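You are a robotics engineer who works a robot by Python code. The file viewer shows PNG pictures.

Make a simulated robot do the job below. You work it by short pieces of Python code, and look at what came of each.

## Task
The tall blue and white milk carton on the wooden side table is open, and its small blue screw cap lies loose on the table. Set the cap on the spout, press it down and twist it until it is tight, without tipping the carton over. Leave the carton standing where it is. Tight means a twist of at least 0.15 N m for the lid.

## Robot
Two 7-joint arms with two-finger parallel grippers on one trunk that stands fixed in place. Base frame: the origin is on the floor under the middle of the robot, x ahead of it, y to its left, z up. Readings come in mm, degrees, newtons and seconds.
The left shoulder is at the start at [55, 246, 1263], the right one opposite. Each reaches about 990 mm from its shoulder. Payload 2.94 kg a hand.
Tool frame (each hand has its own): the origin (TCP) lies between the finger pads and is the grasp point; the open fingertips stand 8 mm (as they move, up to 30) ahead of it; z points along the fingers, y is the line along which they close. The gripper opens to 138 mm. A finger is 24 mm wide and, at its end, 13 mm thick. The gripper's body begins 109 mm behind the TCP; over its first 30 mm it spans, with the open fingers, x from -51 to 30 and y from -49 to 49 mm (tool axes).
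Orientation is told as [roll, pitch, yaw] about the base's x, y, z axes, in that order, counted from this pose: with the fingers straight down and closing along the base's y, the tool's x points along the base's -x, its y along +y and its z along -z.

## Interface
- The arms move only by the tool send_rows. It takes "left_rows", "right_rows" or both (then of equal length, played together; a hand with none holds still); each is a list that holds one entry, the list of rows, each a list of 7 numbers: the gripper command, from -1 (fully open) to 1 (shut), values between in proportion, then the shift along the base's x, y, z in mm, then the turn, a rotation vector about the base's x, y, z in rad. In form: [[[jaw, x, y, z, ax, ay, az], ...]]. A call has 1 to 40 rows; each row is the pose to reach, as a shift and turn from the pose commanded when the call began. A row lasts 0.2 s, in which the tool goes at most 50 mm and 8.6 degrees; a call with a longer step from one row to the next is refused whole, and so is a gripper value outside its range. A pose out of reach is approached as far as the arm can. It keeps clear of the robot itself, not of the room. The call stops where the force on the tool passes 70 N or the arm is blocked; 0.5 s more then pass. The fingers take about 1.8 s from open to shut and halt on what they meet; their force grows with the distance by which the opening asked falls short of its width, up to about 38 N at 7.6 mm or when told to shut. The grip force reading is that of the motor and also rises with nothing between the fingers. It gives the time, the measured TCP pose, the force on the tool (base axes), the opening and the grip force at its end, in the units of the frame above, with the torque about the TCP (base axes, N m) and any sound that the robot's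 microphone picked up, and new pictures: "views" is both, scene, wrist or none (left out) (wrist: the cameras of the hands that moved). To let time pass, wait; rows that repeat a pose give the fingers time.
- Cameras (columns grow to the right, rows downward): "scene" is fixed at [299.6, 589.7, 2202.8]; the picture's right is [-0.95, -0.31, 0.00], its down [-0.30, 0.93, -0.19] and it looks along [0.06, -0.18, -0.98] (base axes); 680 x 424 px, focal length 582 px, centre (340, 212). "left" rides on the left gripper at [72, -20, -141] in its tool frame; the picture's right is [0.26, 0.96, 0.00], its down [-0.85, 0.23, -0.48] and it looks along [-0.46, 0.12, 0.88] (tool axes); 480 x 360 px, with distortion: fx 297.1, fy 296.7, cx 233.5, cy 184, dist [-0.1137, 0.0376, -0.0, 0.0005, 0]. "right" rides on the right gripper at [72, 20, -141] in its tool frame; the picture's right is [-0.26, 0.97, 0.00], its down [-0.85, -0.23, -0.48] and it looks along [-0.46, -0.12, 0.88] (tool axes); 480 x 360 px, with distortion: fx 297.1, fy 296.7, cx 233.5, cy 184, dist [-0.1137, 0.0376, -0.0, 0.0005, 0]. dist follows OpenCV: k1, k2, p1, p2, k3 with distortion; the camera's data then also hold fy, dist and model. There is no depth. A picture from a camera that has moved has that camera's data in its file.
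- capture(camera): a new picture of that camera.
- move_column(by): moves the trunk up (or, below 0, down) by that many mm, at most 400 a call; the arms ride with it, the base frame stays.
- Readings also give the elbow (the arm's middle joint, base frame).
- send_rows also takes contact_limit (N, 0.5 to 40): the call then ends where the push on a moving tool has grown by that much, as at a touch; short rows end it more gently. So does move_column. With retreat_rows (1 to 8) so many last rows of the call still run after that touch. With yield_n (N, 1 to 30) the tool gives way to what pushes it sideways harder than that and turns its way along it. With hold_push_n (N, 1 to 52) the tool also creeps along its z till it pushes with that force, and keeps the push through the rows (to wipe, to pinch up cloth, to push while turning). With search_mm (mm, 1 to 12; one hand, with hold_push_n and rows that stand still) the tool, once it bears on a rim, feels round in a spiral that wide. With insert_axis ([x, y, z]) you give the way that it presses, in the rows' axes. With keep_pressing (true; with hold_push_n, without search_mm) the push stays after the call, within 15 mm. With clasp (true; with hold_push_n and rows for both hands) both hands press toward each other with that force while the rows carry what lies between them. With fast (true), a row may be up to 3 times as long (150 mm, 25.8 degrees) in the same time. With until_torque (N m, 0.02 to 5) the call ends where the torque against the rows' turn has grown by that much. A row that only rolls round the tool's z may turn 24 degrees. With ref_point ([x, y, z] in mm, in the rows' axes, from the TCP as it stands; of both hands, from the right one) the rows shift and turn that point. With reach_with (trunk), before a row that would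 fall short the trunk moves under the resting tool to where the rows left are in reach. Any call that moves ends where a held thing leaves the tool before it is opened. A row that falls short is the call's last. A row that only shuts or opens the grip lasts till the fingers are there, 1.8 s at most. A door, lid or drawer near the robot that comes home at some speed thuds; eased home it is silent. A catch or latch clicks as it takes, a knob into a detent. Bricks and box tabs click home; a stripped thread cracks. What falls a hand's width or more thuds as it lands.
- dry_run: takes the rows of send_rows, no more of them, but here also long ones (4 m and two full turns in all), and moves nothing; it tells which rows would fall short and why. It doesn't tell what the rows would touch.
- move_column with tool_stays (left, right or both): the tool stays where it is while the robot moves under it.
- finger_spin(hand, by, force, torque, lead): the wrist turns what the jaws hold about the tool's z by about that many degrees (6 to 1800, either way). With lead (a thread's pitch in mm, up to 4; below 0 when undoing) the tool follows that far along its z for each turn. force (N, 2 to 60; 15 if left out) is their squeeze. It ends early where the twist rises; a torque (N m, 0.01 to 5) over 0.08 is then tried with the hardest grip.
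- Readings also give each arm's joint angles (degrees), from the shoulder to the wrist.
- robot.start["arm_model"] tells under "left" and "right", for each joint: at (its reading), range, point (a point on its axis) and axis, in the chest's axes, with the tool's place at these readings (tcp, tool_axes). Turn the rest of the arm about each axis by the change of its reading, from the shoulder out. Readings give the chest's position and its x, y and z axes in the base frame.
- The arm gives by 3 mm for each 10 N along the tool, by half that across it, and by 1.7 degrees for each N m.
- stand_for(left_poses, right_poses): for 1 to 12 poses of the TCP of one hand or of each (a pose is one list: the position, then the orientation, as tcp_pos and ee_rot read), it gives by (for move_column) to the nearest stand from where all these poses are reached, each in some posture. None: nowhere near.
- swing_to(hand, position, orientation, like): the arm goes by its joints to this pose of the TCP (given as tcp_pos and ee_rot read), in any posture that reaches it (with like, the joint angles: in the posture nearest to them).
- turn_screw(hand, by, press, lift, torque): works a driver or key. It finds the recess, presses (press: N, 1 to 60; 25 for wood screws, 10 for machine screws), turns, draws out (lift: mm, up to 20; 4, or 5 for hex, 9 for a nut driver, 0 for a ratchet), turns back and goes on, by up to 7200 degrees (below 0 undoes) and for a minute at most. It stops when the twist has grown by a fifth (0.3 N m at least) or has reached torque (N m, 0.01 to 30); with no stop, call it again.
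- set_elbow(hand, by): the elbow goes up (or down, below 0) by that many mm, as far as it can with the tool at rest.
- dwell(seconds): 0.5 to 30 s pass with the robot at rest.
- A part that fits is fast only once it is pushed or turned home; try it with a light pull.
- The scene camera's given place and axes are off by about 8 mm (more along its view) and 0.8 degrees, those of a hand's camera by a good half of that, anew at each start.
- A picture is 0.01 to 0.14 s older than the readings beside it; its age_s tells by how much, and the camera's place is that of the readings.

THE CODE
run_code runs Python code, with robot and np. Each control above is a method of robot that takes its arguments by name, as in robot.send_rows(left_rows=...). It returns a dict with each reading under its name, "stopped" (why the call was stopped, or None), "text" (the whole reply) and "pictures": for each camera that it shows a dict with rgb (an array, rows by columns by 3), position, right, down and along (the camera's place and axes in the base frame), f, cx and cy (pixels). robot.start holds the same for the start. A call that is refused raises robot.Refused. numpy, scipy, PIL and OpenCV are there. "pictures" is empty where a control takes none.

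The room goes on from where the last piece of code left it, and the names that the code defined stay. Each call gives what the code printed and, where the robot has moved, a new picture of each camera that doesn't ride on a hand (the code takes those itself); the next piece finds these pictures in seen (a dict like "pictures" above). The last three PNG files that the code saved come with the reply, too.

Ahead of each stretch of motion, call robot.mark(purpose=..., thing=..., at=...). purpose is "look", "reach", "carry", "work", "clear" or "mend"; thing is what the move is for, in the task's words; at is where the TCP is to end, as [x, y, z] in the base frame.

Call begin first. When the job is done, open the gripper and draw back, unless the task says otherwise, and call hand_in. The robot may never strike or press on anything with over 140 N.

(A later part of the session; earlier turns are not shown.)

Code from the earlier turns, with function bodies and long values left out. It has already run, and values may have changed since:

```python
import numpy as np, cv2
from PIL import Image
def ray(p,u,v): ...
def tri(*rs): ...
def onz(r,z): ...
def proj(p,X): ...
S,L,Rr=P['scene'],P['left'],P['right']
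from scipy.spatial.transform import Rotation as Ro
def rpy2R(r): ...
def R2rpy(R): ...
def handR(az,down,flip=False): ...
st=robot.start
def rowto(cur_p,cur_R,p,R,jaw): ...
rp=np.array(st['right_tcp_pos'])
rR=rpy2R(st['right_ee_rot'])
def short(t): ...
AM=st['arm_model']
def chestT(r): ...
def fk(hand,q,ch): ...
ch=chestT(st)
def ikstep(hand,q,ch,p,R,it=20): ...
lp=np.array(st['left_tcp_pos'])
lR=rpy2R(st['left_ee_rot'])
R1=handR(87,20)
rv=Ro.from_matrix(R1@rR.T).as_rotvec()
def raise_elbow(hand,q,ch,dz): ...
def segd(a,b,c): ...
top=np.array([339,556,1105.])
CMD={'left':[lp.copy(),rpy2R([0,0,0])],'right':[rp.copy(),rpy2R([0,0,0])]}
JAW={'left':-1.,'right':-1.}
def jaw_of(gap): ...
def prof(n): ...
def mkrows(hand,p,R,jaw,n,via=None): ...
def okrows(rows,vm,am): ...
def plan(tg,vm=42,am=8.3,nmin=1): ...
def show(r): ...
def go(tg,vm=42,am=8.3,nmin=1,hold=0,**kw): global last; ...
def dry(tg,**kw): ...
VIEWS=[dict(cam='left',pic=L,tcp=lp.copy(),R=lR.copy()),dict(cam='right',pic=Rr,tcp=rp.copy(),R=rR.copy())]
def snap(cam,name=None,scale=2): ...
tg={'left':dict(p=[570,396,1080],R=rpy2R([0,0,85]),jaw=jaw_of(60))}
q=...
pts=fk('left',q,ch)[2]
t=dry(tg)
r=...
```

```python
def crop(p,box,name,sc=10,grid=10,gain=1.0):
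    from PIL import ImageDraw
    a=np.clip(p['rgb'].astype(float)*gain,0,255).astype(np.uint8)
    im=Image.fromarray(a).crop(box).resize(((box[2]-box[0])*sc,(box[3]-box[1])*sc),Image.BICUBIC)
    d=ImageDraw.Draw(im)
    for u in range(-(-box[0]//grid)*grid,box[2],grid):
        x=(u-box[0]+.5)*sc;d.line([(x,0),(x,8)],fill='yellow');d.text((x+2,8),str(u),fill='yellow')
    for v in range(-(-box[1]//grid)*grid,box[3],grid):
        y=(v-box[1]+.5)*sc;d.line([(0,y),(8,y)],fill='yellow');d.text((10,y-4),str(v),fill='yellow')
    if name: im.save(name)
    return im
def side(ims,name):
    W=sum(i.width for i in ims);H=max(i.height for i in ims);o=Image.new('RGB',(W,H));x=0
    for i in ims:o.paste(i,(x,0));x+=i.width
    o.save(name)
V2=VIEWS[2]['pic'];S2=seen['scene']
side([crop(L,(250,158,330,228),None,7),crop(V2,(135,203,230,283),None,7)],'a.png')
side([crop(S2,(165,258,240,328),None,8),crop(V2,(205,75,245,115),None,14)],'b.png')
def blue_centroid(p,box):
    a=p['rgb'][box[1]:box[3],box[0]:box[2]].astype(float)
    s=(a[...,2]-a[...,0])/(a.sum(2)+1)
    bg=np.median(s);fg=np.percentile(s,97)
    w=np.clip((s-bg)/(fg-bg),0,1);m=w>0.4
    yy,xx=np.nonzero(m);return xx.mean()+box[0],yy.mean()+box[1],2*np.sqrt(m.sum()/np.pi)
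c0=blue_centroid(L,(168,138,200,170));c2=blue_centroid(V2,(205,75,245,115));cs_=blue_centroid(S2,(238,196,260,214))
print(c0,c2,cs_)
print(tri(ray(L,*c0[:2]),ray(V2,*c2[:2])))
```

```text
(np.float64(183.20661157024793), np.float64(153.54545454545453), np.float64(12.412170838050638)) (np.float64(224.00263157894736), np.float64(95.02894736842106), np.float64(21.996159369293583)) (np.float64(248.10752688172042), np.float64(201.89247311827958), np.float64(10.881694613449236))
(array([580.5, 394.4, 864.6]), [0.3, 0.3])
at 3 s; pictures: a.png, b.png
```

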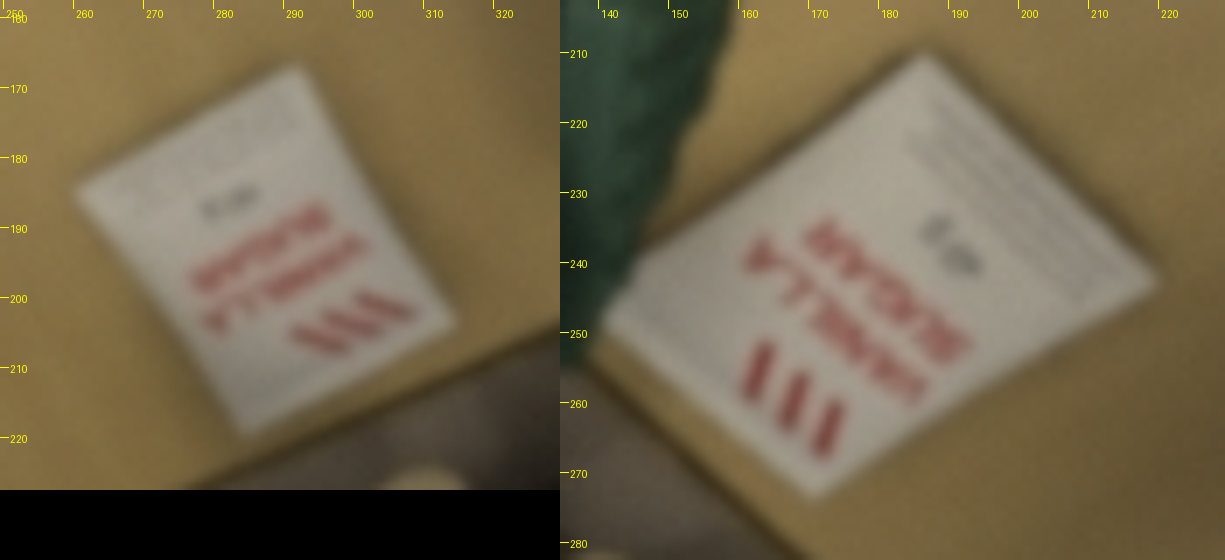

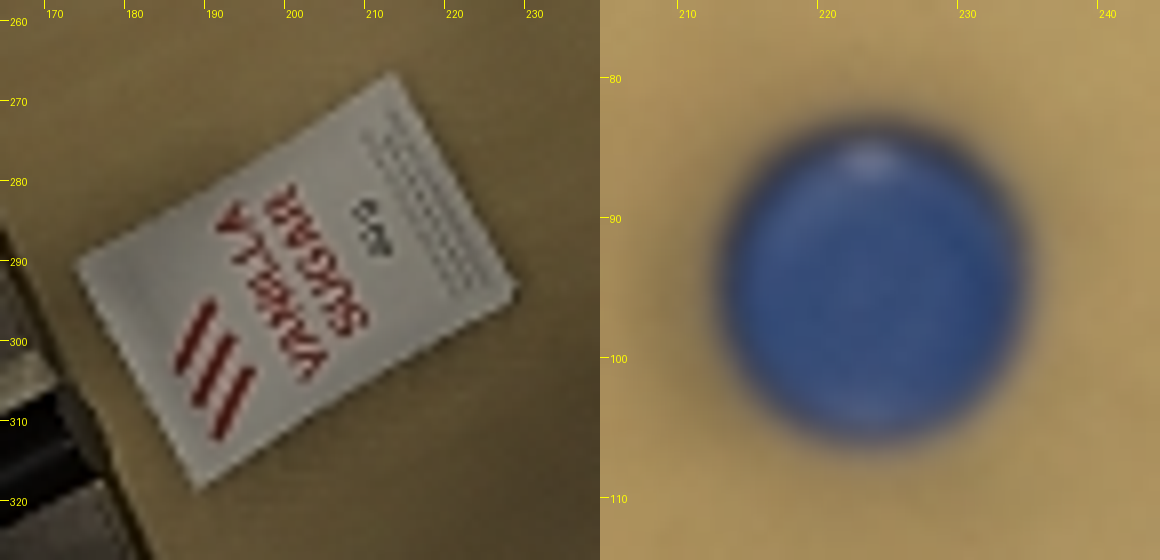

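```python
from scipy.optimize import least_squares
# observations: name -> list of (view index or 'S', u, v, sigma)
OBS={
'cap':[(0,*c0[:2],.4),(2,*c2[:2],.4),('S',*cs_[:2],.4)],
'pA':[(0,259.7,184.8,.7),(2,186.3,209,.7),('S',213.3,266,.5)],
'pB':[(0,292.3,166,.7),(2,220.5,242.7,.7),('S',229.6,294,.5)],
'pC':[(0,315.2,203.6,.7),(2,170.8,274.5,.7),('S',189,319,.5)],
'pD':[(0,284.5,220.2,.7),(2,140,248,1.2),('S',173.5,290.3,.5)],
'tFL':[(0,425,159.5,1),(2,243.5,347,1)],
'tFR':[(0,152.5,280,1),('S',105.5,151.7,1)],
'tNR':[(1,298.5,215.5,1),('S',238.3,89.7,1)],
'cb_s':[(0,285.5,40.5,1.5),(2,376.5,211.8,1)],
'spout':[(0,358.1,64.5,.4),('S',322.4,298.5,.3)],
'ct_s':[(0,315.2,45,.8),('S',332.1,276,.6)],
'ct_w':[(0,376,18.5,.8),('S',345.6,307.4,.6)],
'ct_n':[(0,390.3,81,.8),('S',313.1,321.7,.6)],
'ct_e':[(0,334.5,105,.8),('S',299.5,290.9,.6)],
}
def corr(p,d,tR=None):
    # d: shift (camera axes, mm) and turn (camera axes, deg)
    C=np.column_stack([p['right'],p['down'],p['along']]).astype(float)
    q=dict(p);q['position']=np.array(p['position'])+C@d[:3]
    C=C@Ro.from_rotvec(np.radians(d[3:])).as_matrix()
    q['right'],q['down'],q['along']=C.T;return q
CAL={'left':np.zeros(6),'right':np.zeros(6),'S':np.zeros(6)}
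def getv(i,cal=None):
    cal=cal or CAL
    return corr(S,cal['S']) if i=='S' else corr(VIEWS[i]['pic'],cal[VIEWS[i]['cam']])
def BA(extra=None,verbose=True):
    global PT
    names=list(OBS);nv=len(VIEWS)
    X0=[tri(*[ray(getv(o[0]),o[1],o[2]) for o in OBS[n]])[0] for n in names]
    def unpack(x):
        cal={'left':x[:6],'right':x[6:12],'S':x[12:18]}
        pv=x[18:18+6*nv].reshape(-1,6)
        pts=dict(zip(names,x[18+6*nv:].reshape(-1,3)))
        vs={i:corr(getv(i,cal),pv[i]) for i in range(nv)};vs['S']=getv('S',cal)
        return cal,pv,pts,vs
    def res(x):
        cal,pv,pts,vs=unpack(x)
        r=[cal['left']/[3,3,3,.35,.35,.35],cal['right']/[3,3,3,.35,.35,.35],cal['S']/[6,6,12,.6,.6,.6],(pv/[.6,.6,.6,.08,.08,.08]).ravel()]
        for n in names:
            for i,u,v,s in OBS[n]: r.append((proj(vs[i],pts[n])-[u,v])/s)
        if extra: r.append(np.array(extra(pts,cal,vs),float))
        return np.concatenate(r)
    sol=least_squares(res,np.r_[CAL['left'],CAL['right'],CAL['S'],np.zeros(6*nv),np.ravel(X0)],loss='soft_l1',f_scale=2)
    cal,pv,PT,vs=unpack(sol.x);CAL.update(cal)
    sd=np.sqrt(np.diag(np.linalg.inv(sol.jac.T@sol.jac)))
    if verbose:
        for j,k in enumerate(cal): print(k,cal[k].round(2),sd[6*j:6*j+6].round(2))
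        for j,n in enumerate(names): print(n,PT[n].round(1),sd[18+6*nv+3*j:][:3].round(1),[(o[0],(proj(vs[o[0]],PT[n])-o[1:3]).round(1).tolist()) for o in OBS[n]])
    return vs
def ex1(p,cal,vs):
    zt=p['tFL'][2]
    return [(p[k][2]-zt)/.5 for k in ['tFR','tNR','cb_s']]+[(p[k][2]-zt-2)/2 for k in ['pA','pB','pC','pD']]+[(p['cb_s'][i]-p['ct_s'][i])/1 for i in (0,1)]+[(p['ct_s'][2]-p['ct_e'][2])/1,(p['ct_w'][2]-p['ct_n'][2])/1]
vs=BA(ex1)
ch=chestT(last)
for dz in [60,90,120]:
  q=raise_elbow('left',last['left_joint angles'],ch,dz);p0=CMD['left'][0]
  for s in np.linspace(0,1,11):
    q,e=ikstep('left',q,ch,p0+s*(np.array([580,394,886])-p0),rpy2R([0,0,85+25*s]))
    pts=fk('left',q,ch)[2]
    if round(s*10)%5==0: print(dz,s,q.round(0),pts[3].round(0),round(e,4),round(segd(pts[3],pts[5],top)),round(segd(pts[1],pts[3],top)))
```

```text
left [-0.05 -0.18  2.78  0.36  0.11  0.05] [1.97 2.25 3.01 0.22 0.22 0.3 ]
right [ 1.38  2.42 -0.57 -0.44  0.25  0.06] [2.87 3.06 3.01 0.34 0.31 0.35]
S [  4.03   4.32 -19.18  -0.32   0.41   0.63] [5.04 5.45 9.18 0.24 0.24 0.35]
cap [579.6 394.2 855.4] [1.3 1.3 6.6] [(0, [-0.0, -0.3]), (2, [-0.0, 0.1]), ('S', [-0.2, -0.2])]
pA [606.5 563.3 857.8] [1.5 1.8 5.6] [(0, [0.0, 0.0]), (2, [0.0, 0.3]), ('S', [0.0, -0.2])]
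pB [548.1 614.  859. ] [1.6 2.  5.5] [(0, [-0.2, 0.5]), (2, [0.2, -0.1]), ('S', [0.1, 0.2])]
pC [618.7 695.2 859.5] [1.9 2.6 5.5] [(0, [0.2, 0.3]), (2, [0.3, -0.3]), ('S', [-0.1, 0.0])]
pD [674.3 644.3 860.9] [2.2 2.3 5.7] [(0, [0.6, -0.6]), (2, [-2.0, -1.4]), ('S', [0.1, 0.1])]
tFL [458.  881.8 856.9] [3.  4.4 5.4] [(0, [-0.3, 0.2]), (2, [0.3, 0.5])]
tFR [948.2 380.8 856.9] [4.  3.1 5.4] [(0, [-0.2, 0.1]), ('S', [0.0, 0.2])]
tNR [692.4 133.3 856.9] [3.8 3.5 5.4] [(1, [0.4, 0.6]), ('S', [0.6, -0.0])]
cb_s [327.6 519.3 857. ] [2.4 1.8 5.4] [(0, [-1.5, -0.6]), (2, [0.3, -0.1])]
spout [ 332.2  565.6 1085.7] [2.  2.  5.6] [(0, [-0.0, 0.1]), ('S', [0.1, 0.0])]
ct_s [ 327.4  518.7 1071.4] [2.1 1.7 6.3] [(0, [-0.2, 0.4]), ('S', [0.1, 0.5])]
ct_w [ 284.7  568.6 1075.4] [2.4 2.2 5.6] [(0, [-0.1, -0.1]), ('S', [-0.1, 0.1])]
ct_n [ 336.9  612.8 1075.3] [2.1 2.5 5.6] [(0, [0.2, -0.1]), ('S', [-0.2, -0.2])]
ct_e [ 380.4  564.2 1071.3] [1.9 2.1 6.2] [(0, [0.2, -0.1]), ('S', [-0.1, -0.2])]
60 0.0 [ 77.  81. -65. 107.  99. -91. 128.] [ 251.  561. 1327.] 0.0 227 239
60 0.5 [ 70.  78. -70. 106.  92. -81. 141.] [ 260.  561. 1290.] 0.0 176 201
60 1.0 [ 63.  73. -74. 102.  85. -73. 154.] [ 274.  552. 1245.] 0.0 123 154
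90 0.0 [ 87.  83. -78. 107. 103. -86. 127.] [ 249.  556. 1357.] 0.0 250 267
90 0.5 [ 80.  79. -83. 107.  96. -76. 141.] [ 264.  554. 1322.] 0.0 199 230
90 1.0 [ 73.  74. -87. 102.  89. -67. 154.] [ 284.  545. 1278.] 0.0 148 182
120 0.0 [ 98.  83. -93. 107. 106. -80. 126.] [ 248.  547. 1387.] 0.0 272 294
120 0.5 [ 90.  79. -97. 106.  99. -70. 140.] [ 269.  544. 1354.] 0.0 222 259
120 1.0 [  83.   73. -101.  102.   93.  -60.  154.] [ 295.  533. 1312.] 0.0 173 213
at 3 s; pictures: none, as the robot has not moved
```

```python
top=np.array([332,566,1080.])
robot.mark(purpose='reach',thing='blue screw cap',at=[580,394,885])
r=robot.set_elbow(hand='left',by=85);last=r;show(r)
if r['left_elbow'][2]>1330:
    r=go({'left':dict(p=[580,394.3,930],R=rpy2R([0,0,110]))},vm=35)
    V3=snap('left')
```

```text
stopped: None t 4.9
left [568.7, 395.8, 1080.7] [0.1, -0.1, 85.0] F [-0.3, -0.1, -0.2] T [0.02, 0.0, 0.0] gap 60.4 0.0 
   q [85.7, 82.1, -76.8, 106.5, 102.0, -86.2, 127.4] elbow [249.6, 556.2, 1353.0]
right [346.8, 67.2, 1271.6] [0.0, 0.1, 0.0] F [-0.1, 0.2, -0.3] T [0.0, -0.04, -0.01] gap 138.1 0.0 
   q [110.4, 31.2, -57.8, 95.2, -66.8, 105.6, -86.2] elbow [407.6, -260.5, 1424.3]
chest [15.6, 0.9, 1256.4]
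stopped: None t 7.2
left [580.3, 394.8, 928.8] [-0.1, 0.2, 110.1] F [0.1, -0.6, 0.4] T [-0.05, 0.01, 0.0] gap 60.4 0.1 
   q [75.1, 76.0, -83.9, 104.2, 91.4, -71.4, 153.7] elbow [273.7, 549.1, 1294.9]
right [346.9, 66.7, 1271.4] [0.0, 0.1, 0.0] F [-0.4, 0.3, 0.1] T [-0.03, 0.02, -0.02] gap 138.1 0.2 
   q [110.7, 31.2, -57.6, 94.9, -66.5, 105.9, -86.2] elbow [405.5, -260.0, 1421.1]
chest [17.1, -0.1, 1251.8]
view 3
at 7 s; pictures: scene, left.png
```

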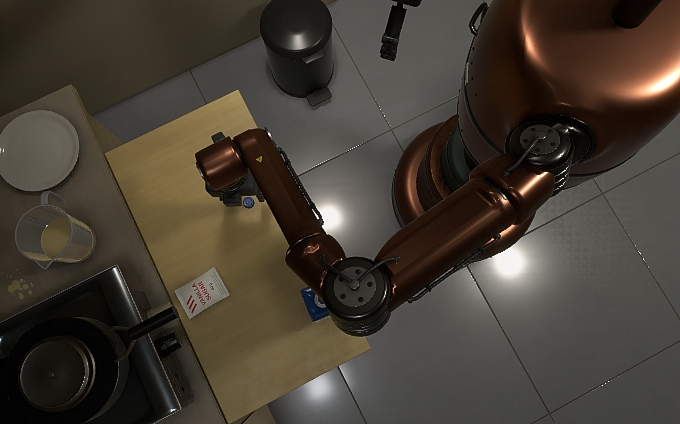

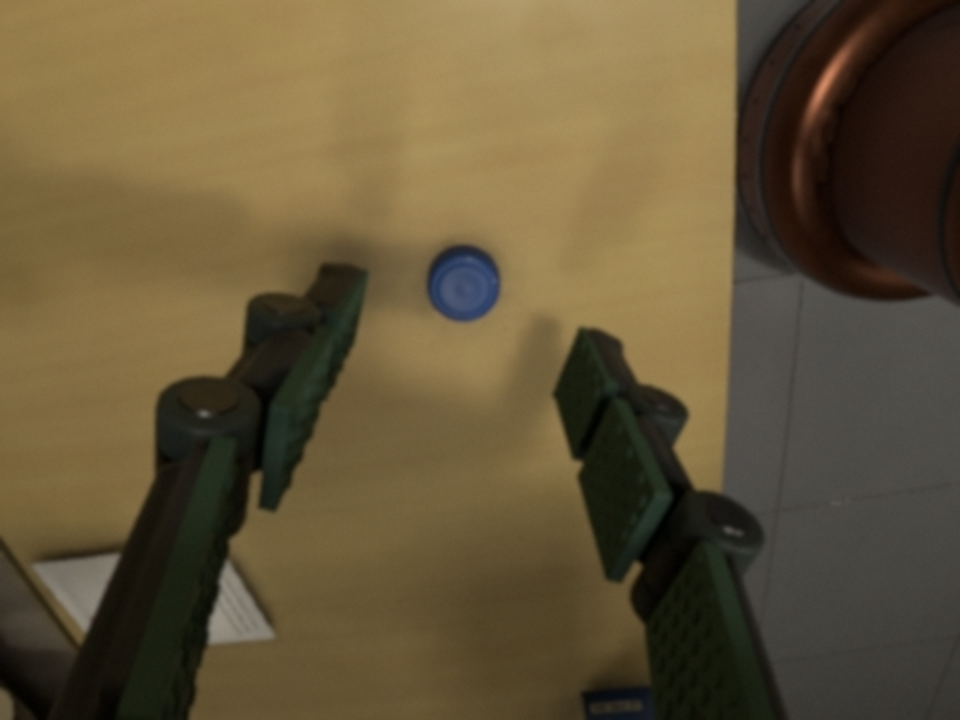

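```python
side([crop(V3,(205,115,260,170),None,14,5,1.5)],'a.png')
side([crop(V3,(145,120,200,210),None,10,5,2.5),crop(V3,(265,150,325,240),None,10,5,2.5)],'b.png')
side([crop(V3,(10,265,60,315),None,8,5),crop(V3,(105,290,150,335),None,8,5),crop(V3,(280,330,330,360),None,8,5,1.5)],'c.png')
c3=blue_centroid(V3,(200,110,264,174));print(c3)
```

```text
(np.float64(231.47468958930278), np.float64(141.80993314231137), np.float64(36.511392788247825))
at 7 s; pictures: a.png, b.png, c.png
```

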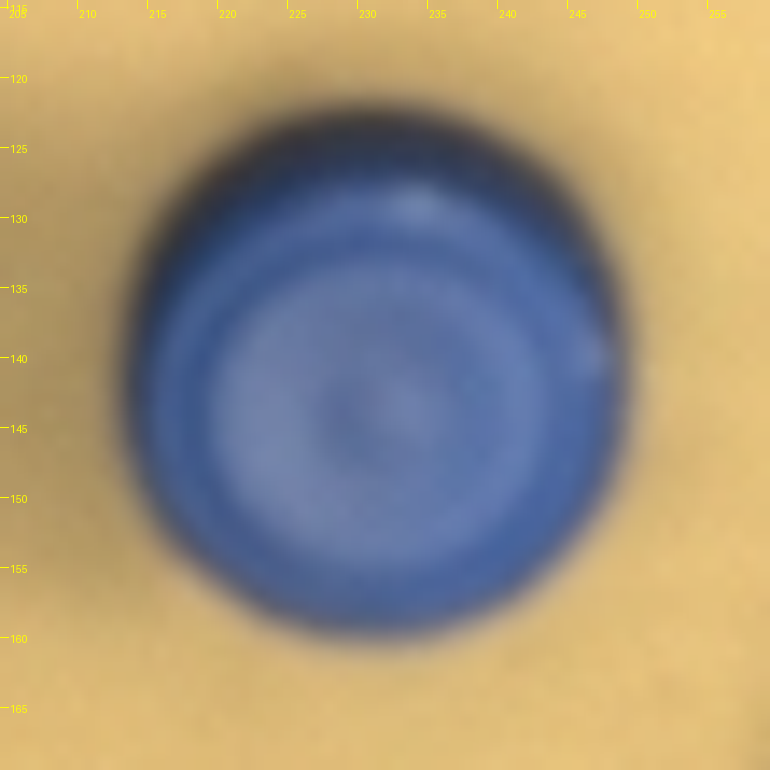

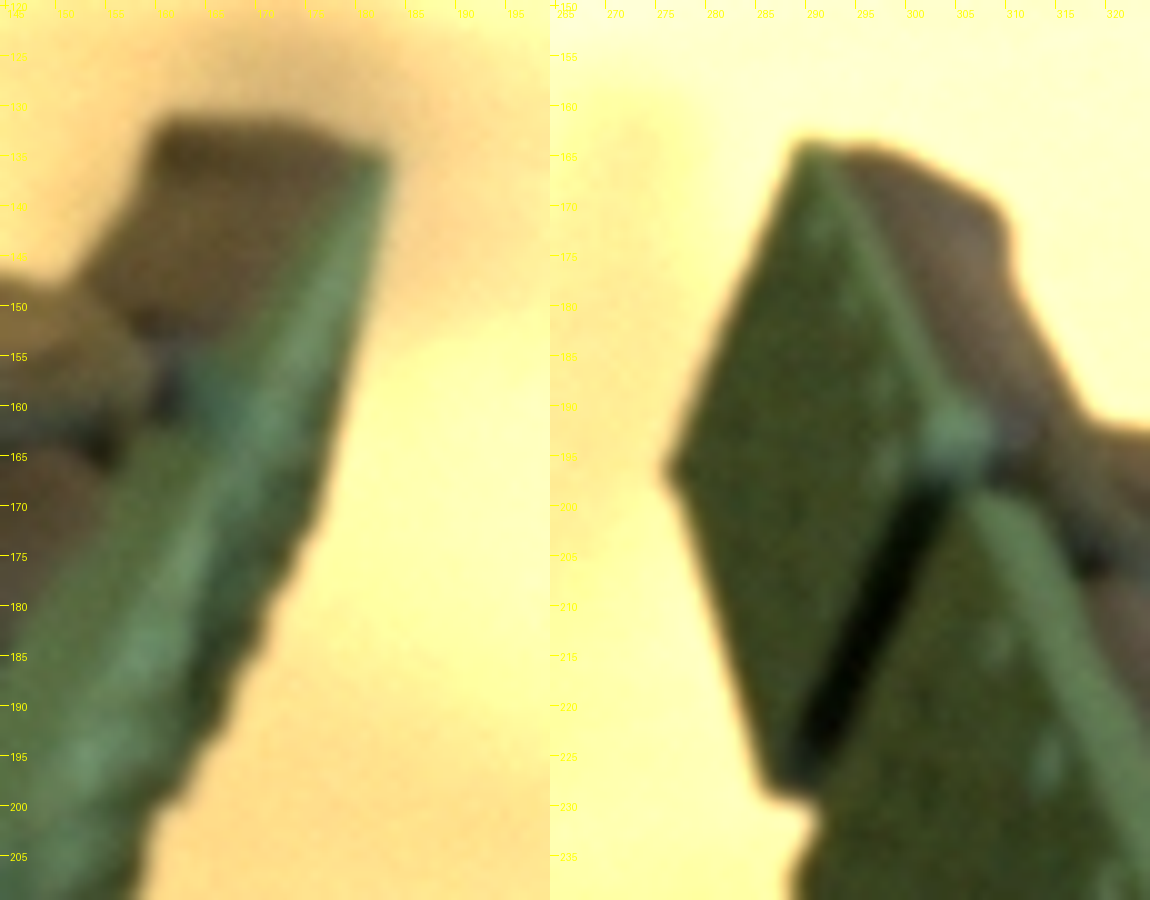

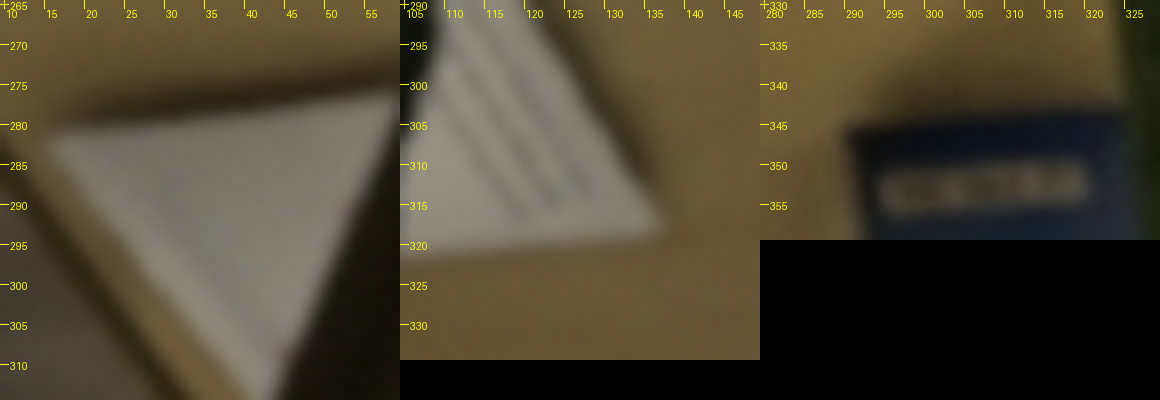

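```python
OBS['cap']=[(0,183.2,153.9,.5),(2,224.0,95.1,.4),(3,231.5,143.9,.4),('S',248.1,201.8,.5)]
OBS['pD']=[(0,284.5,220.2,.7),(3,14.8,281.5,1),('S',173.5,290.3,.5)]
OBS['pB'].append((3,137.8,318.5,.8))
OBS['cb_e']=[(3,290,345.5,1),(0,303.5,80,3)]
def tool_cam(v,cal):
    p=corr(v['pic'],cal[v['cam']]);q=dict(p)
    q['position']=v['R'].T@(p['position']-v['tcp'])
    for k in ['right','down','along']: q[k]=v['R'].T@p[k]
    return q
for i in [0,2,3]:
    q=tool_cam(VIEWS[i],{'left':np.zeros(6)});print(q['position'].round(1),q['along'].round(3))
def ony(r,y):
    o,d=r;return o+d*(y-o[1])/d[1]
def tips(cal):
    q=tool_cam(VIEWS[3],cal)
    return ony(ray(q,289.3,163.8),30.2),ony(ray(q,275.7,196.5),30.2)
q=tool_cam(VIEWS[3],CAL);print(tips(CAL),tips({'left':np.zeros(6)}))
for X in [(12,30.2,26),(-12,30.2,26),(12,-30.2,26)]: print(X,proj(q,X))
def ex2(p,cal,vs):
    r=ex1(p,cal,vs)+[(p['cb_e'][2]-p['tFL'][2])/.5]+[(p['cb_e'][i]-p['ct_e'][i])/1 for i in (0,1)]
    q=tool_cam(VIEWS[3],cal)
    ob=np.array([289.3,163.8,275.7,196.5,183.6,134.8])
    def f(w,z): return np.concatenate([proj(q,X) for X in [(w,30.2,z),(-w,30.2,z),(w,-30.2,z)]])
    f0=f(11.5,26);J=np.column_stack([f(12.5,26)-f0,f(11.5,27)-f0])
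    A=np.vstack([J/.8,np.diag([1/1.,1/2.])]);b=np.r_[(ob-f0)/.8,0,0]
    d=np.linalg.lstsq(A,b,rcond=None)[0]
    global TIPD;TIPD=(d+[11.5,26],(A@d-b).round(1))
    return r+list(A@d-b)
vs=BA(ex2);print(TIPD)
c=PT['cap'];D=np.linalg.norm(c-vs[3]['position'])
print('cap dia',36.0/297*(D+5))
for z in [c[2]-14,c[2]-12,c[2]-10,c[2]-8]: print(z,np.linalg.norm((onz(ray(vs[3],231,122.2),z)-c)[:2]))
```

```text
[  73.3  -19.7 -141.4] [-0.458  0.124  0.88 ]
[  73.7  -20.1 -139.9] [-0.459  0.124  0.88 ]
[  72.7  -18.4 -142. ] [-0.461  0.123  0.879]
(array([13.55904639, 30.2       , 13.32812279]), array([-9.59598731, 30.2       , 14.87530409])) (array([13.29536383, 30.2       , 11.4117001 ]), array([-10.02383275,  30.2       ,  12.82269816]))
(12, 30.2, 26) [284.9249469 157.4950537]
(-12, 30.2, 26) [272.30515585 190.83021508]
(12, -30.2, 26) [186.72197523 132.5551538 ]
left [-0.4  -3.42 12.79  0.11  0.13 -0.17] [0.58 1.19 2.3  0.17 0.16 0.26]
right [ 2.1   2.09 -0.69 -0.37  0.4   0.04] [2.96 2.95 3.01 0.31 0.31 0.35]
S [ 2.36  2.91 -3.07 -0.38  0.34  0.39] [4.5  5.1  6.6  0.23 0.22 0.32]
cap [579.6 396.3 859.6] [0.7 0.8 3.4] [(0, [-0.1, 0.0]), (2, [0.0, 0.5]), (3, [0.2, -0.2]), ('S', [-0.4, -0.0])]
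pA [606.  562.7 856.3] [1.2 1.4 3.4] [(0, [0.1, -0.2]), (2, [-0.4, 0.1]), ('S', [0.2, -0.1])]
pB [548.2 612.5 857.7] [1.2 1.5 3.1] [(0, [0.0, 0.4]), (2, [0.0, -0.0]), ('S', [0.1, 0.2]), (3, [0.1, -0.3])]
pC [617.6 693.2 857.6] [1.7 1.9 3.4] [(0, [0.4, 0.1]), (2, [-0.1, -0.5]), ('S', [0.1, 0.0])]
pD [674.6 643.  856.9] [1.6 1.8 3.2] [(0, [0.2, -0.7]), (3, [-0.2, -0.0]), ('S', [-0.2, -0.1])]
tFL [458.5 876.9 854.4] [2.7 3.2 3.1] [(0, [-0.0, 0.1]), (2, [0.1, 0.0])]
tFR [946.1 383.6 854.4] [2.9 2.8 3.1] [(0, [-0.3, -0.2]), ('S', [-0.2, 0.2])]
tNR [693.5 136.7 854.4] [3.4 3.  3.1] [(1, [0.5, 0.5]), ('S', [0.6, -0.2])]
cb_s [331.3 518.3 854.4] [1.5 1.7 3.1] [(0, [-1.3, -0.9]), (2, [0.9, -0.6])]
spout [ 335.   563.5 1080.6] [1.  1.7 4.2] [(0, [-0.0, 0.1]), ('S', [0.1, 0.0])]
ct_s [ 330.6  517.3 1067.8] [1.2 1.5 4.6] [(0, [-0.0, 0.5]), ('S', [-0.0, 0.5])]
ct_w [ 288.2  566.3 1069.8] [1.4 1.9 4.3] [(0, [-0.1, -0.2]), ('S', [-0.2, 0.2])]
ct_n [ 339.4  610.3 1069.7] [1.3 2.1 4.3] [(0, [0.2, -0.1]), ('S', [-0.2, -0.2])]
ct_e [ 382.4  561.8 1067.8] [1.2 1.7 4.5] [(0, [0.1, -0.1]), ('S', [0.1, -0.5])]
cb_e [382.1 561.1 854.3] [1.5 1.7 3.1] [(3, [-1.0, 1.0]), (0, [-6.0, -3.5])]
(array([11.52430194, 23.7399106 ]), array([-0.4, -1.4, -0.1,  0. ,  0.2,  1.2,  0. , -1.1]))
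cap dia 26.265957475157702
845.622863480963 11.565022328527117
847.622863480963 12.147977740628011
849.622863480963 12.731113861508804
851.622863480963 13.314406947478163
at 7 s; pictures: none, as the robot has not moved
```

```python
side([crop(L,(335,185,415,285),None,9,5,2.0),crop(L,(45,115,110,210),None,9,5,3.0)],'a.png')
q=tool_cam(VIEWS[0],{'left':np.zeros(6)})
for X in [(12,69,8),(-12,69,8),(12,-69,8),(-12,-69,8)]: print(X,proj(q,X))
```

```text
(12, 69, 8) [352.70357759 187.36030887]
(-12, 69, 8) [335.5544747  219.95827396]
(12, -69, 8) [113.59695317 126.42560432]
(-12, -69, 8) [110.02563179 166.11759764]
at 7 s; pictures: a.png
```

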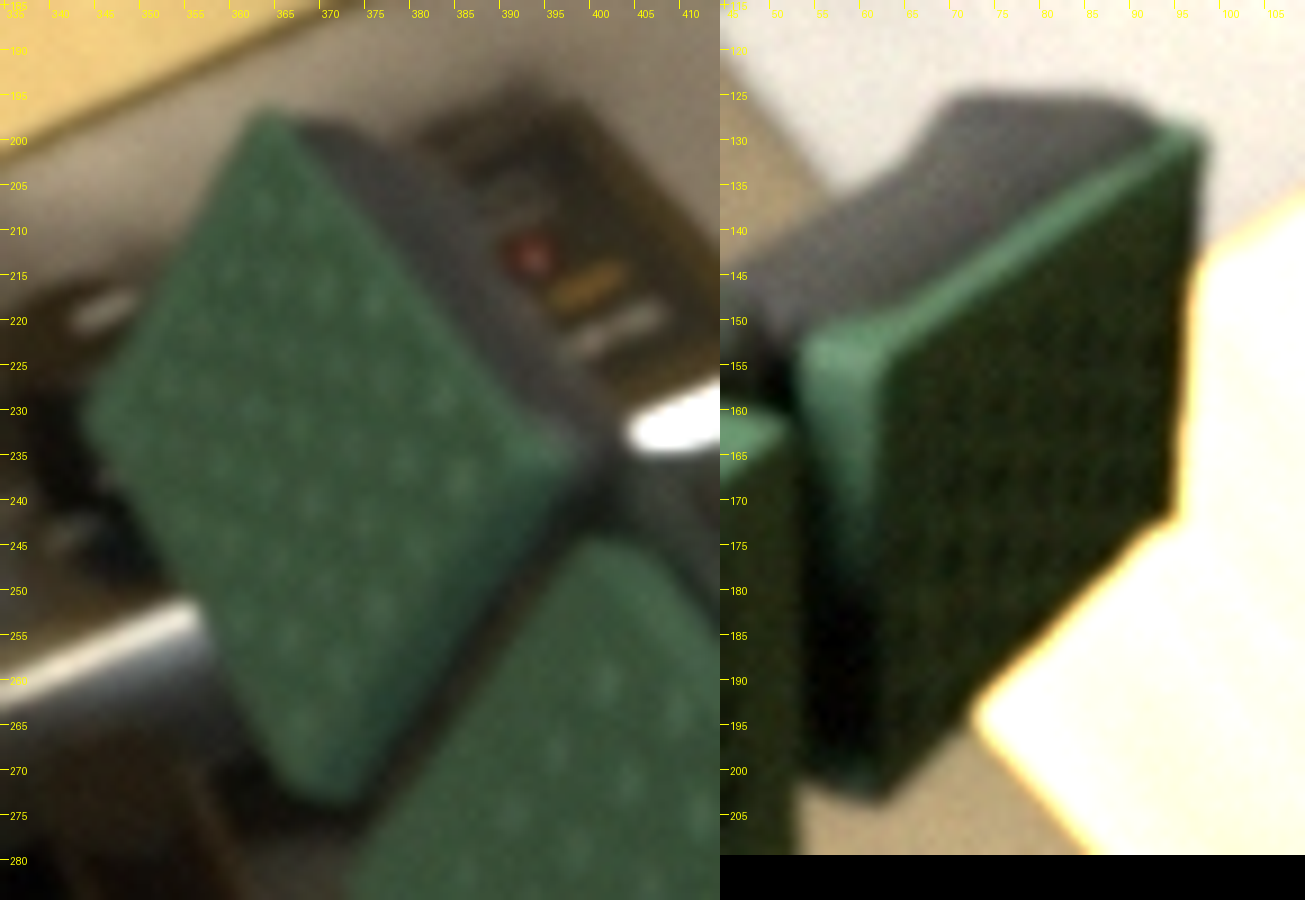

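```python
import inspect
side([crop(Rr,(340,105,400,190),None,9,5,3.0),crop(Rr,(80,170,140,255),None,9,5,3.0)],'a.png')
def BA(extra=None,verbose=True):
    global PT
    names=list(OBS);nv=len(VIEWS)
    X0=[tri(*[ray(getv(o[0]),o[1],o[2]) for o in OBS[n]])[0] if len(OBS[n])>1 else INIT[n] for n in names]
    def unpack(x):
        cal={'left':x[:6],'right':x[6:12],'S':x[12:18]}
        pv=x[18:18+6*nv].reshape(-1,6)
        pts=dict(zip(names,x[18+6*nv:].reshape(-1,3)))
        vs={i:corr(getv(i,cal),pv[i]) for i in range(nv)};vs['S']=getv('S',cal)
        return cal,pv,pts,vs
    def res(x):
        cal,pv,pts,vs=unpack(x)
        r=[cal['left']/[3,3,10,.35,.35,.35],cal['right']/[3,3,10,.35,.35,.35],cal['S']/[6,6,20,.6,.6,.6],(pv/[.6,.6,.6,.08,.08,.08]).ravel()]
        for n in names:
            for i,u,v,s in OBS[n]: r.append((proj(vs[i],pts[n])-[u,v])/s)
        if extra: r.append(np.array(extra(pts,cal,vs),float))
        return np.concatenate(r)
    sol=least_squares(res,np.r_[CAL['left'],CAL['right'],CAL['S'],np.zeros(6*nv),np.ravel(X0)],loss='soft_l1',f_scale=2)
    cal,pv,PT,vs=unpack(sol.x);CAL.update(cal)
    sd=np.sqrt(np.diag(np.linalg.inv(sol.jac.T@sol.jac)))
    if verbose:
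        for j,k in enumerate(cal): print(k,cal[k].round(2),sd[6*j:6*j+6].round(2))
        for j,n in enumerate(names): print(n,PT[n].round(1),sd[18+6*nv+3*j:][:3].round(1),[(o[0],(proj(vs[o[0]],PT[n])-o[1:3]).round(1).tolist()) for o in OBS[n]])
    return vs
INIT={}
def nomcam(h):
    qs=[tool_cam(v,{h:np.zeros(6)}) for v in VIEWS if v['cam']==h]
    q=dict(qs[0]);q['position']=np.array([72.,-20 if h=='left' else 20,-141])
    for k in ['right','down','along']: q[k]=np.mean([x[k] for x in qs],0)
    return q
NOM={h:nomcam(h) for h in ['left','right']}
print(tool_cam(VIEWS[1],{'right':np.zeros(6)})['position'])
def tipres(cal):
    q=corr(NOM['left'],cal['left']);qr=corr(NOM['right'],cal['right'])
    ob=np.array([289.3,163.8,275.7,196.5,183.6,134.8, 363,196.3,342.8,230.5,98.7,129.3,95.3,172, 354,118.3,355,157.5,115.8,179,131.5,210.7])
    def f(w,z,z0):
        return np.concatenate([proj(q,X) for X in [(w,30.2,z),(-w,30.2,z),(w,-30.2,z),(w,69,z0),(-w,69,z0),(w,-69,z0),(-w,-69,z0)]]+[proj(qr,X) for X in [(w,69,z0),(-w,69,z0),(w,-69,z0),(-w,-69,z0)]])
    f0=f(11.5,26,8);J=np.column_stack([f(12.5,26,8)-f0,f(11.5,27,8)-f0,f(11.5,26,9)-f0])
    A=np.vstack([J/.8,np.diag([1/1.,1/4.,1/1.])]);b=np.r_[(ob-f0)/.8,0,0,0]
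    d=np.linalg.lstsq(A,b,rcond=None)[0]
    global TIPD;TIPD=(d+[11.5,26,8],(A@d-b).round(1))
    return list(A@d-b)
OBS['cb_e']=[(3,290,345.5,1)];INIT['cb_e']=np.array([382,561,854.])
def ex2(p,cal,vs):
    return ex1(p,cal,vs)+[(p['cb_e'][2]-p['tFL'][2])/.5]+[(p['cb_e'][i]-p['ct_e'][i])/1 for i in (0,1)]+tipres(cal)
vs=BA(ex2);print(TIPD)
c=PT['cap'];D=np.linalg.norm(c-vs[3]['position'])
print('cap dia',36.0/297*(D+5))
for z in [c[2]-14,c[2]-12,c[2]-10,c[2]-8]: print(z,np.linalg.norm((onz(ray(vs[3],231,122.2),z)-c)[:2]))
```

```text
[  73.1   20.2 -139.8]
left [ 1.65 -4.61 14.92  0.18 -0.02 -0.21] [0.52 0.66 0.96 0.16 0.15 0.14]
right [-1.77  3.48 -2.42 -0.24  0.39  0.06] [1.08 0.97 1.08 0.28 0.3  0.17]
S [ 1.06  2.85 -2.64 -0.37  0.45  0.35] [4.47 5.06 6.4  0.23 0.22 0.25]
cap [578.6 395.6 856.8] [0.6 0.8 2.8] [(0, [-0.3, -0.1]), (2, [0.0, 0.4]), (3, [0.1, -0.1]), ('S', [-0.3, 0.0])]
pA [605.2 562.3 853.3] [1.1 1.4 2.6] [(0, [0.1, -0.2]), (2, [-0.4, 0.1]), ('S', [0.2, -0.1])]
pB [547.3 612.1 854.9] [1.  1.5 2.3] [(0, [-0.1, 0.4]), (2, [0.0, 0.0]), ('S', [0.2, 0.2]), (3, [0.1, -0.3])]
pC [616.9 692.9 854.5] [1.3 1.9 2.7] [(0, [0.4, 0.1]), (2, [-0.1, -0.5]), ('S', [0.1, 0.0])]
pD [673.9 642.6 854.3] [1.2 1.8 2.4] [(0, [0.2, -0.6]), (3, [-0.1, -0.1]), ('S', [-0.2, -0.1])]
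tFL [457.9 876.1 851.4] [2.1 3.  2.2] [(0, [-0.0, 0.2]), (2, [0.2, 0.0])]
tFR [945.8 382.9 851.4] [2.8 2.4 2.3] [(0, [-0.3, -0.2]), ('S', [-0.2, 0.2])]
tNR [693.9 134.5 851.4] [3.  2.7 2.3] [(1, [0.8, 0.2]), ('S', [0.5, -0.7])]
cb_s [330.5 517.9 851.4] [1.4 1.4 2.2] [(0, [-1.5, -0.9]), (2, [0.9, -0.4])]
spout [ 334.3  563.1 1080.6] [0.9 1.6 3.7] [(0, [-0.0, 0.1]), ('S', [0.1, 0.0])]
ct_s [ 329.9  517.  1068.6] [1.1 1.3 4.1] [(0, [-0.1, 0.4]), ('S', [-0.1, 0.6])]
ct_w [ 287.7  566.1 1069.2] [1.3 1.7 3.8] [(0, [-0.2, -0.4]), ('S', [-0.4, 0.2])]
ct_n [ 338.7  609.7 1069.1] [1.2 2.  3.8] [(0, [0.2, -0.1]), ('S', [-0.2, -0.2])]
ct_e [ 381.3  561.  1068.6] [1.1 1.5 4. ] [(0, [0.1, -0.0]), ('S', [0.3, -0.6])]
cb_e [381.1 560.2 851.2] [1.4 1.6 2.2] [(3, [-0.8, 1.0])]
(array([11.67810168, 27.45530222,  7.80033765]), array([-0.5, -1.2, -0.4,  0.7,  0.3,  1. , -0.3, -0.2,  1.3, -0.2, -0.3,
        0. ,  0.5, -0.2, -1.4,  0.5,  1.4, -0.1, -0.5, -0.4,  0.3,  0. ,
        0.2,  0.4, -0.2]))
cap dia 26.29988264794937
842.8312784365893 11.634590584733164
844.8312784365893 12.214822404438921
846.8312784365893 12.795264902413992
848.8312784365893 13.375890651738022
at 7 s; pictures: a.png
```

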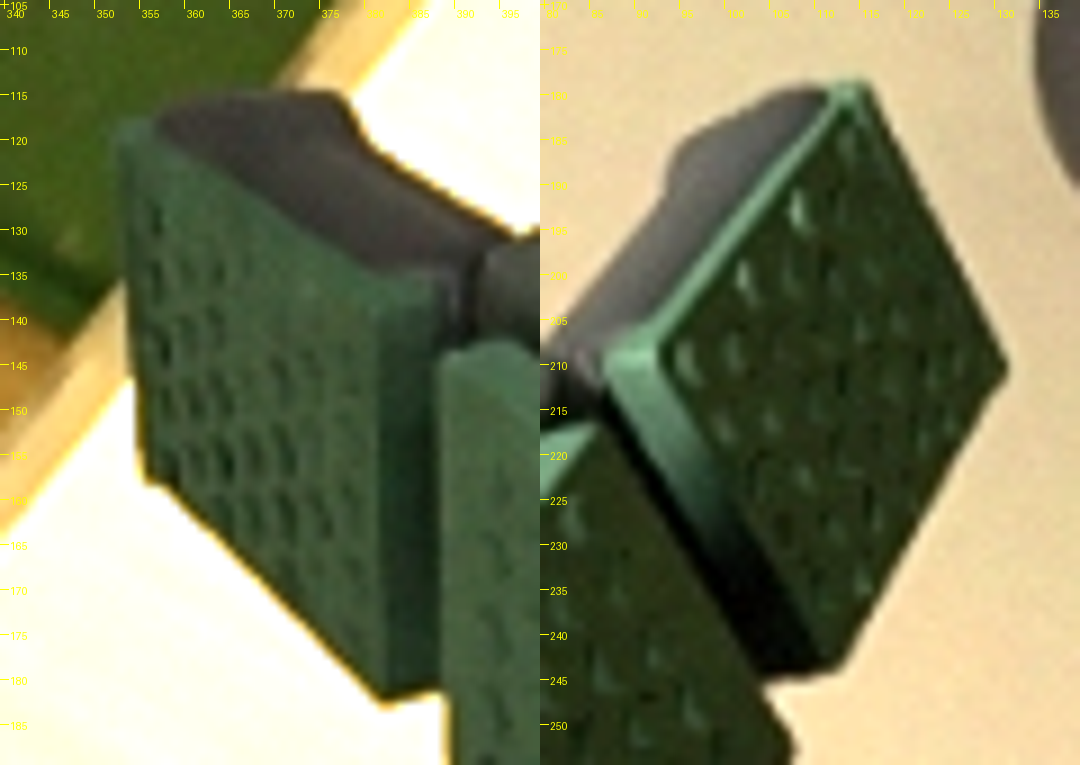

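```python
def path(hand,pts,jaw,R=None,**kw):
    global last
    p0,Rc=CMD[hand];R=Rc if R is None else R
    rv=Ro.from_matrix(R@Rc.T).as_rotvec();n=len(pts)
    jw=jaw if np.ndim(jaw) else [jaw]*n
    rows=[[float(jw[i])]+[float(v) for v in np.array(p)-p0]+[float(v) for v in rv*(i+1)/n] for i,p in enumerate(pts)]
    r=robot.send_rows(**{hand+'_rows':[rows]},**kw)
    JAW[hand]=jw[-1]
    if r['stopped']: CMD[hand]=[np.array(r[hand+'_tcp_pos']),rpy2R(r[hand+'_ee_rot'])]
    else: CMD[hand]=[np.array(pts[-1],float),R.copy()]
    last=r;show(r);return r
robot.mark(purpose='reach',thing='blue screw cap',at=[578.8,395,883])
xy=[578.7,394.9]
zs=[920,908,897,889]+list(np.arange(887.5,873,-1.3))
r=path('left',[xy+[z] for z in zs],jaw_of(42),contact_limit=2.5)
print(r['text'])
V4=snap('left')
```

```text
stopped: stopped in row 16 (left hand): the force on the tool changed by as much as was asked; the commanded pose now lies on the row's line, as far along as the tool got t 11.7
left [579.0, 393.3, 877.5] [0.0, 0.2, 110.0] F [-0.1, -0.1, 1.9] T [-0.02, 0.02, 0.01] gap 42.4 0.2 
   q [70.7, 73.1, -85.0, 102.0, 87.7, -67.4, 154.2] elbow [281.7, 544.8, 1270.1]
right [346.7, 66.7, 1271.4] [0.0, 0.1, 0.0] F [-0.5, -0.4, 0.2] T [-0.03, -0.01, 0.0] gap 138.1 0.1 
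   q [110.7, 31.2, -57.6, 94.9, -66.5, 105.9, -86.2] elbow [405.5, -260.0, 1421.1]
chest [16.9, -0.1, 1251.8]
clock: 11.7
left_tcp_pos: [579.0, 393.3, 877.5]
left_ee_rot: [0.0, 0.2, 110.0]
left_ft_force: [-0.1, -0.1, 1.9]
left_wrist_torque: [-0.02, 0.02, 0.01]
left_finger_gap: 42.4
left_grasp_force: 0.2
left_joint angles: [70.7, 73.1, -85.0, 102.0, 87.7, -67.4, 154.2]
left_elbow: [281.7, 544.8, 1270.1]
right_tcp_pos: [346.7, 66.7, 1271.4]
right_ee_rot: [0.0, 0.1, 0.0]
right_ft_force: [-0.5, -0.4, 0.2]
right_wrist_torque: [-0.03, -0.01, 0.0]
right_finger_gap: 138.1
right_grasp_force: 0.1
right_joint angles: [110.7, 31.2, -57.6, 94.9, -66.5, 105.9, -86.2]
right_elbow: [405.5, -260.0, 1421.1]
left joints allow a turn about the tool's z of: [320.0, -10.0]
trunk travel left (down, up): [-423.0, 311.0]
chest position: [16.9, -0.1, 1251.8]
chest axes: [[0.999, 0.0, -0.0456], [0.0, 1.0, -0.0003], [0.0456, 0.0003, 0.999]]
stopped in row 16 (left hand): the force on the tool changed by as much as was asked; the commanded pose now lies on the row's line, as far along as the tool got
view 4
at 12 s; pictures: scene, left.png
```

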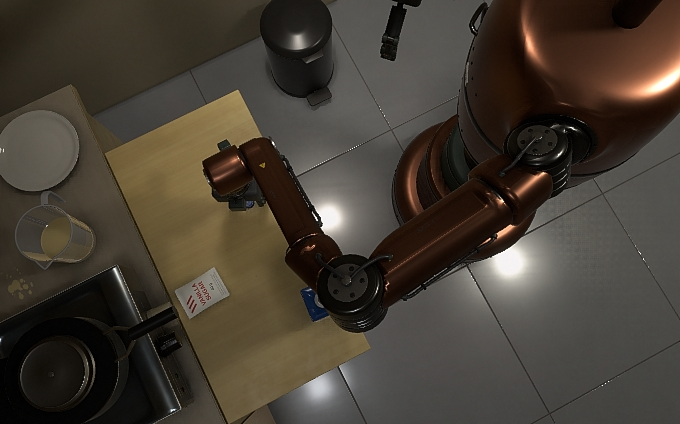

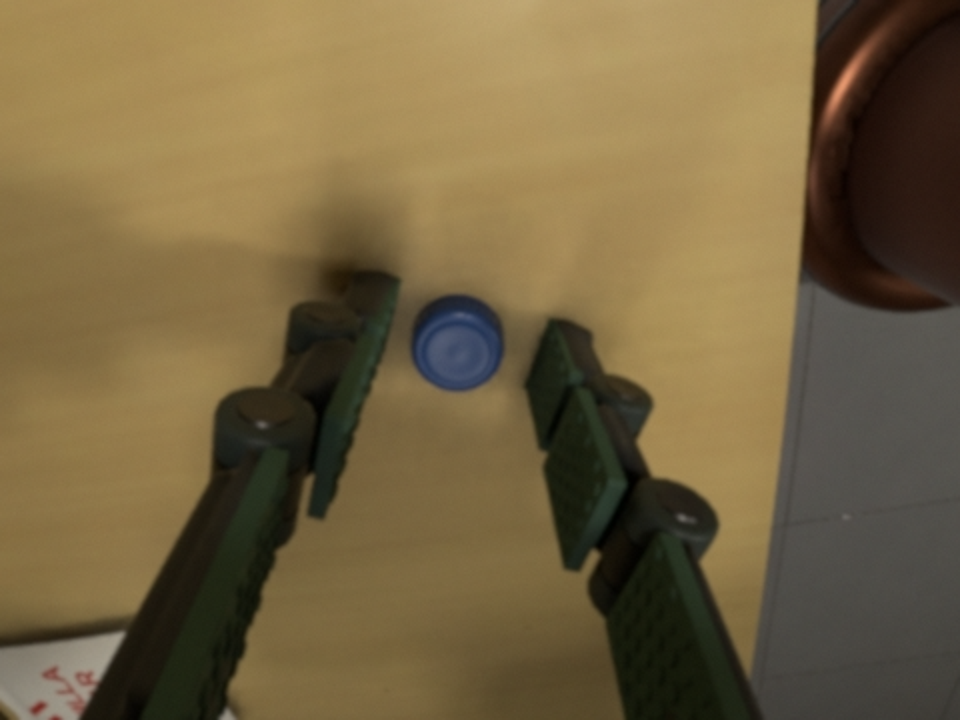

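```python
side([crop(V4,(190,130,285,205),None,12,5,1.6)],'a.png')
q=corr(NOM['left'],CAL['left'])
for X in [(11.7,21.2,29),(-11.7,21.2,29),(11.7,-21.2,29)]: print(X,proj(q,X))
```

```text
(11.7, 21.2, 29) [273.60737348 157.76922542]
(-11.7, 21.2, 29) [260.90924867 192.35948229]
(11.7, -21.2, 29) [200.30354525 138.75613919]
at 12 s; pictures: a.png
```

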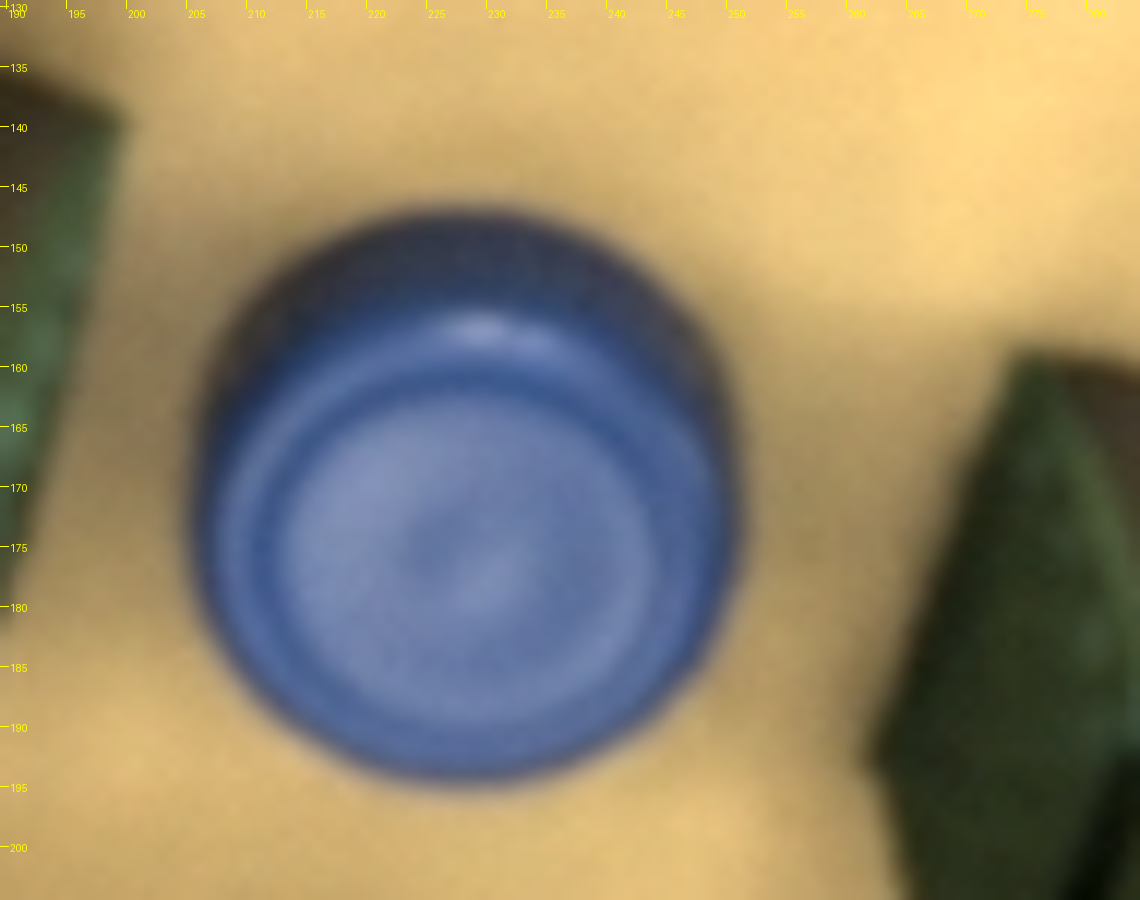

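```python
from scipy.ndimage import map_coordinates
def outline(p,c,r0,r1,angs,chan=lambda a:a[...,0]):
    A=chan(p['rgb'].astype(float));out=[]
    for a in np.radians(angs):
        rs=np.arange(r0,r1,.1);v=map_coordinates(A,[c[1]+rs*np.sin(a),c[0]+rs*np.cos(a)],order=3)
        g=np.convolve(np.gradient(v),np.ones(15)/15,'same');i=np.argmax(np.abs(g[8:-8]))+8
        out.append([c[0]+rs[i]*np.cos(a),c[1]+rs[i]*np.sin(a)])
    return np.array(out)
ol=outline(V4,(228.3,171),19,30,np.arange(0,360,10))
def cylres(x,q,ol,zb):
    cx,cy,r,h=x;out=[]
    for u,v in ol:
        o,d=ray(q,u,v);a=onz((o,d),zb)[:2];b=onz((o,d),zb-h)[:2]
        out.append(segd(a,b,np.array([cx,cy]))-r)
    return out
q=corr(NOM['left'],CAL['left'])
s=least_squares(cylres,[0,0,13,10],args=(q,ol,28.7));print(s.x.round(2),np.std(s.fun))
print(onz(ray(q,228.4,175.8),28.7-s.x[3]))
Rl=rpy2R(last['left_ee_rot']);print(Rl@np.array([s.x[0],s.x[1],0]))
```

```text
[-0.96 -1.83 12.78  9.23] 0.15712755605144957
[-1.51796019 -1.51808008 19.46946396]
[ 1.38941909  1.52756032 -0.00335184]
at 12 s; pictures: none, as the robot has not moved
```

```python
CMD['left']=[np.array([578.7,394.9,877.3]),rpy2R([0,0,110])]
p=CMD['left'][0]+[1.2,1.6,3.2]
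r=path('left',[p,p,p,p],[jaw_of(42),jaw_of(19.5),jaw_of(19.5),jaw_of(19.5)])
V5=snap('left')
side([crop(V5,(180,120,285,215),None,10,5,1.6)],'a.png')
```

```text
stopped: None t 13.4
left [579.8, 395.1, 880.5] [0.0, 0.2, 110.1] F [0.0, 0.1, -0.6] T [0.03, -0.03, 0.0] gap 26.7 29.3 
   q [70.9, 73.2, -84.7, 101.8, 88.1, -67.7, 153.8] elbow [283.0, 548.5, 1266.6]
right [346.8, 66.8, 1271.5] [0.0, 0.1, 0.0] F [-0.7, -0.1, -0.4] T [0.01, 0.0, 0.03] gap 138.1 0.1 
   q [110.7, 31.2, -57.6, 94.9, -66.5, 105.9, -86.2] elbow [405.5, -260.0, 1421.1]
chest [17.1, -0.0, 1251.8]
view 5
at 13 s; pictures: scene, left.png, a.png
```

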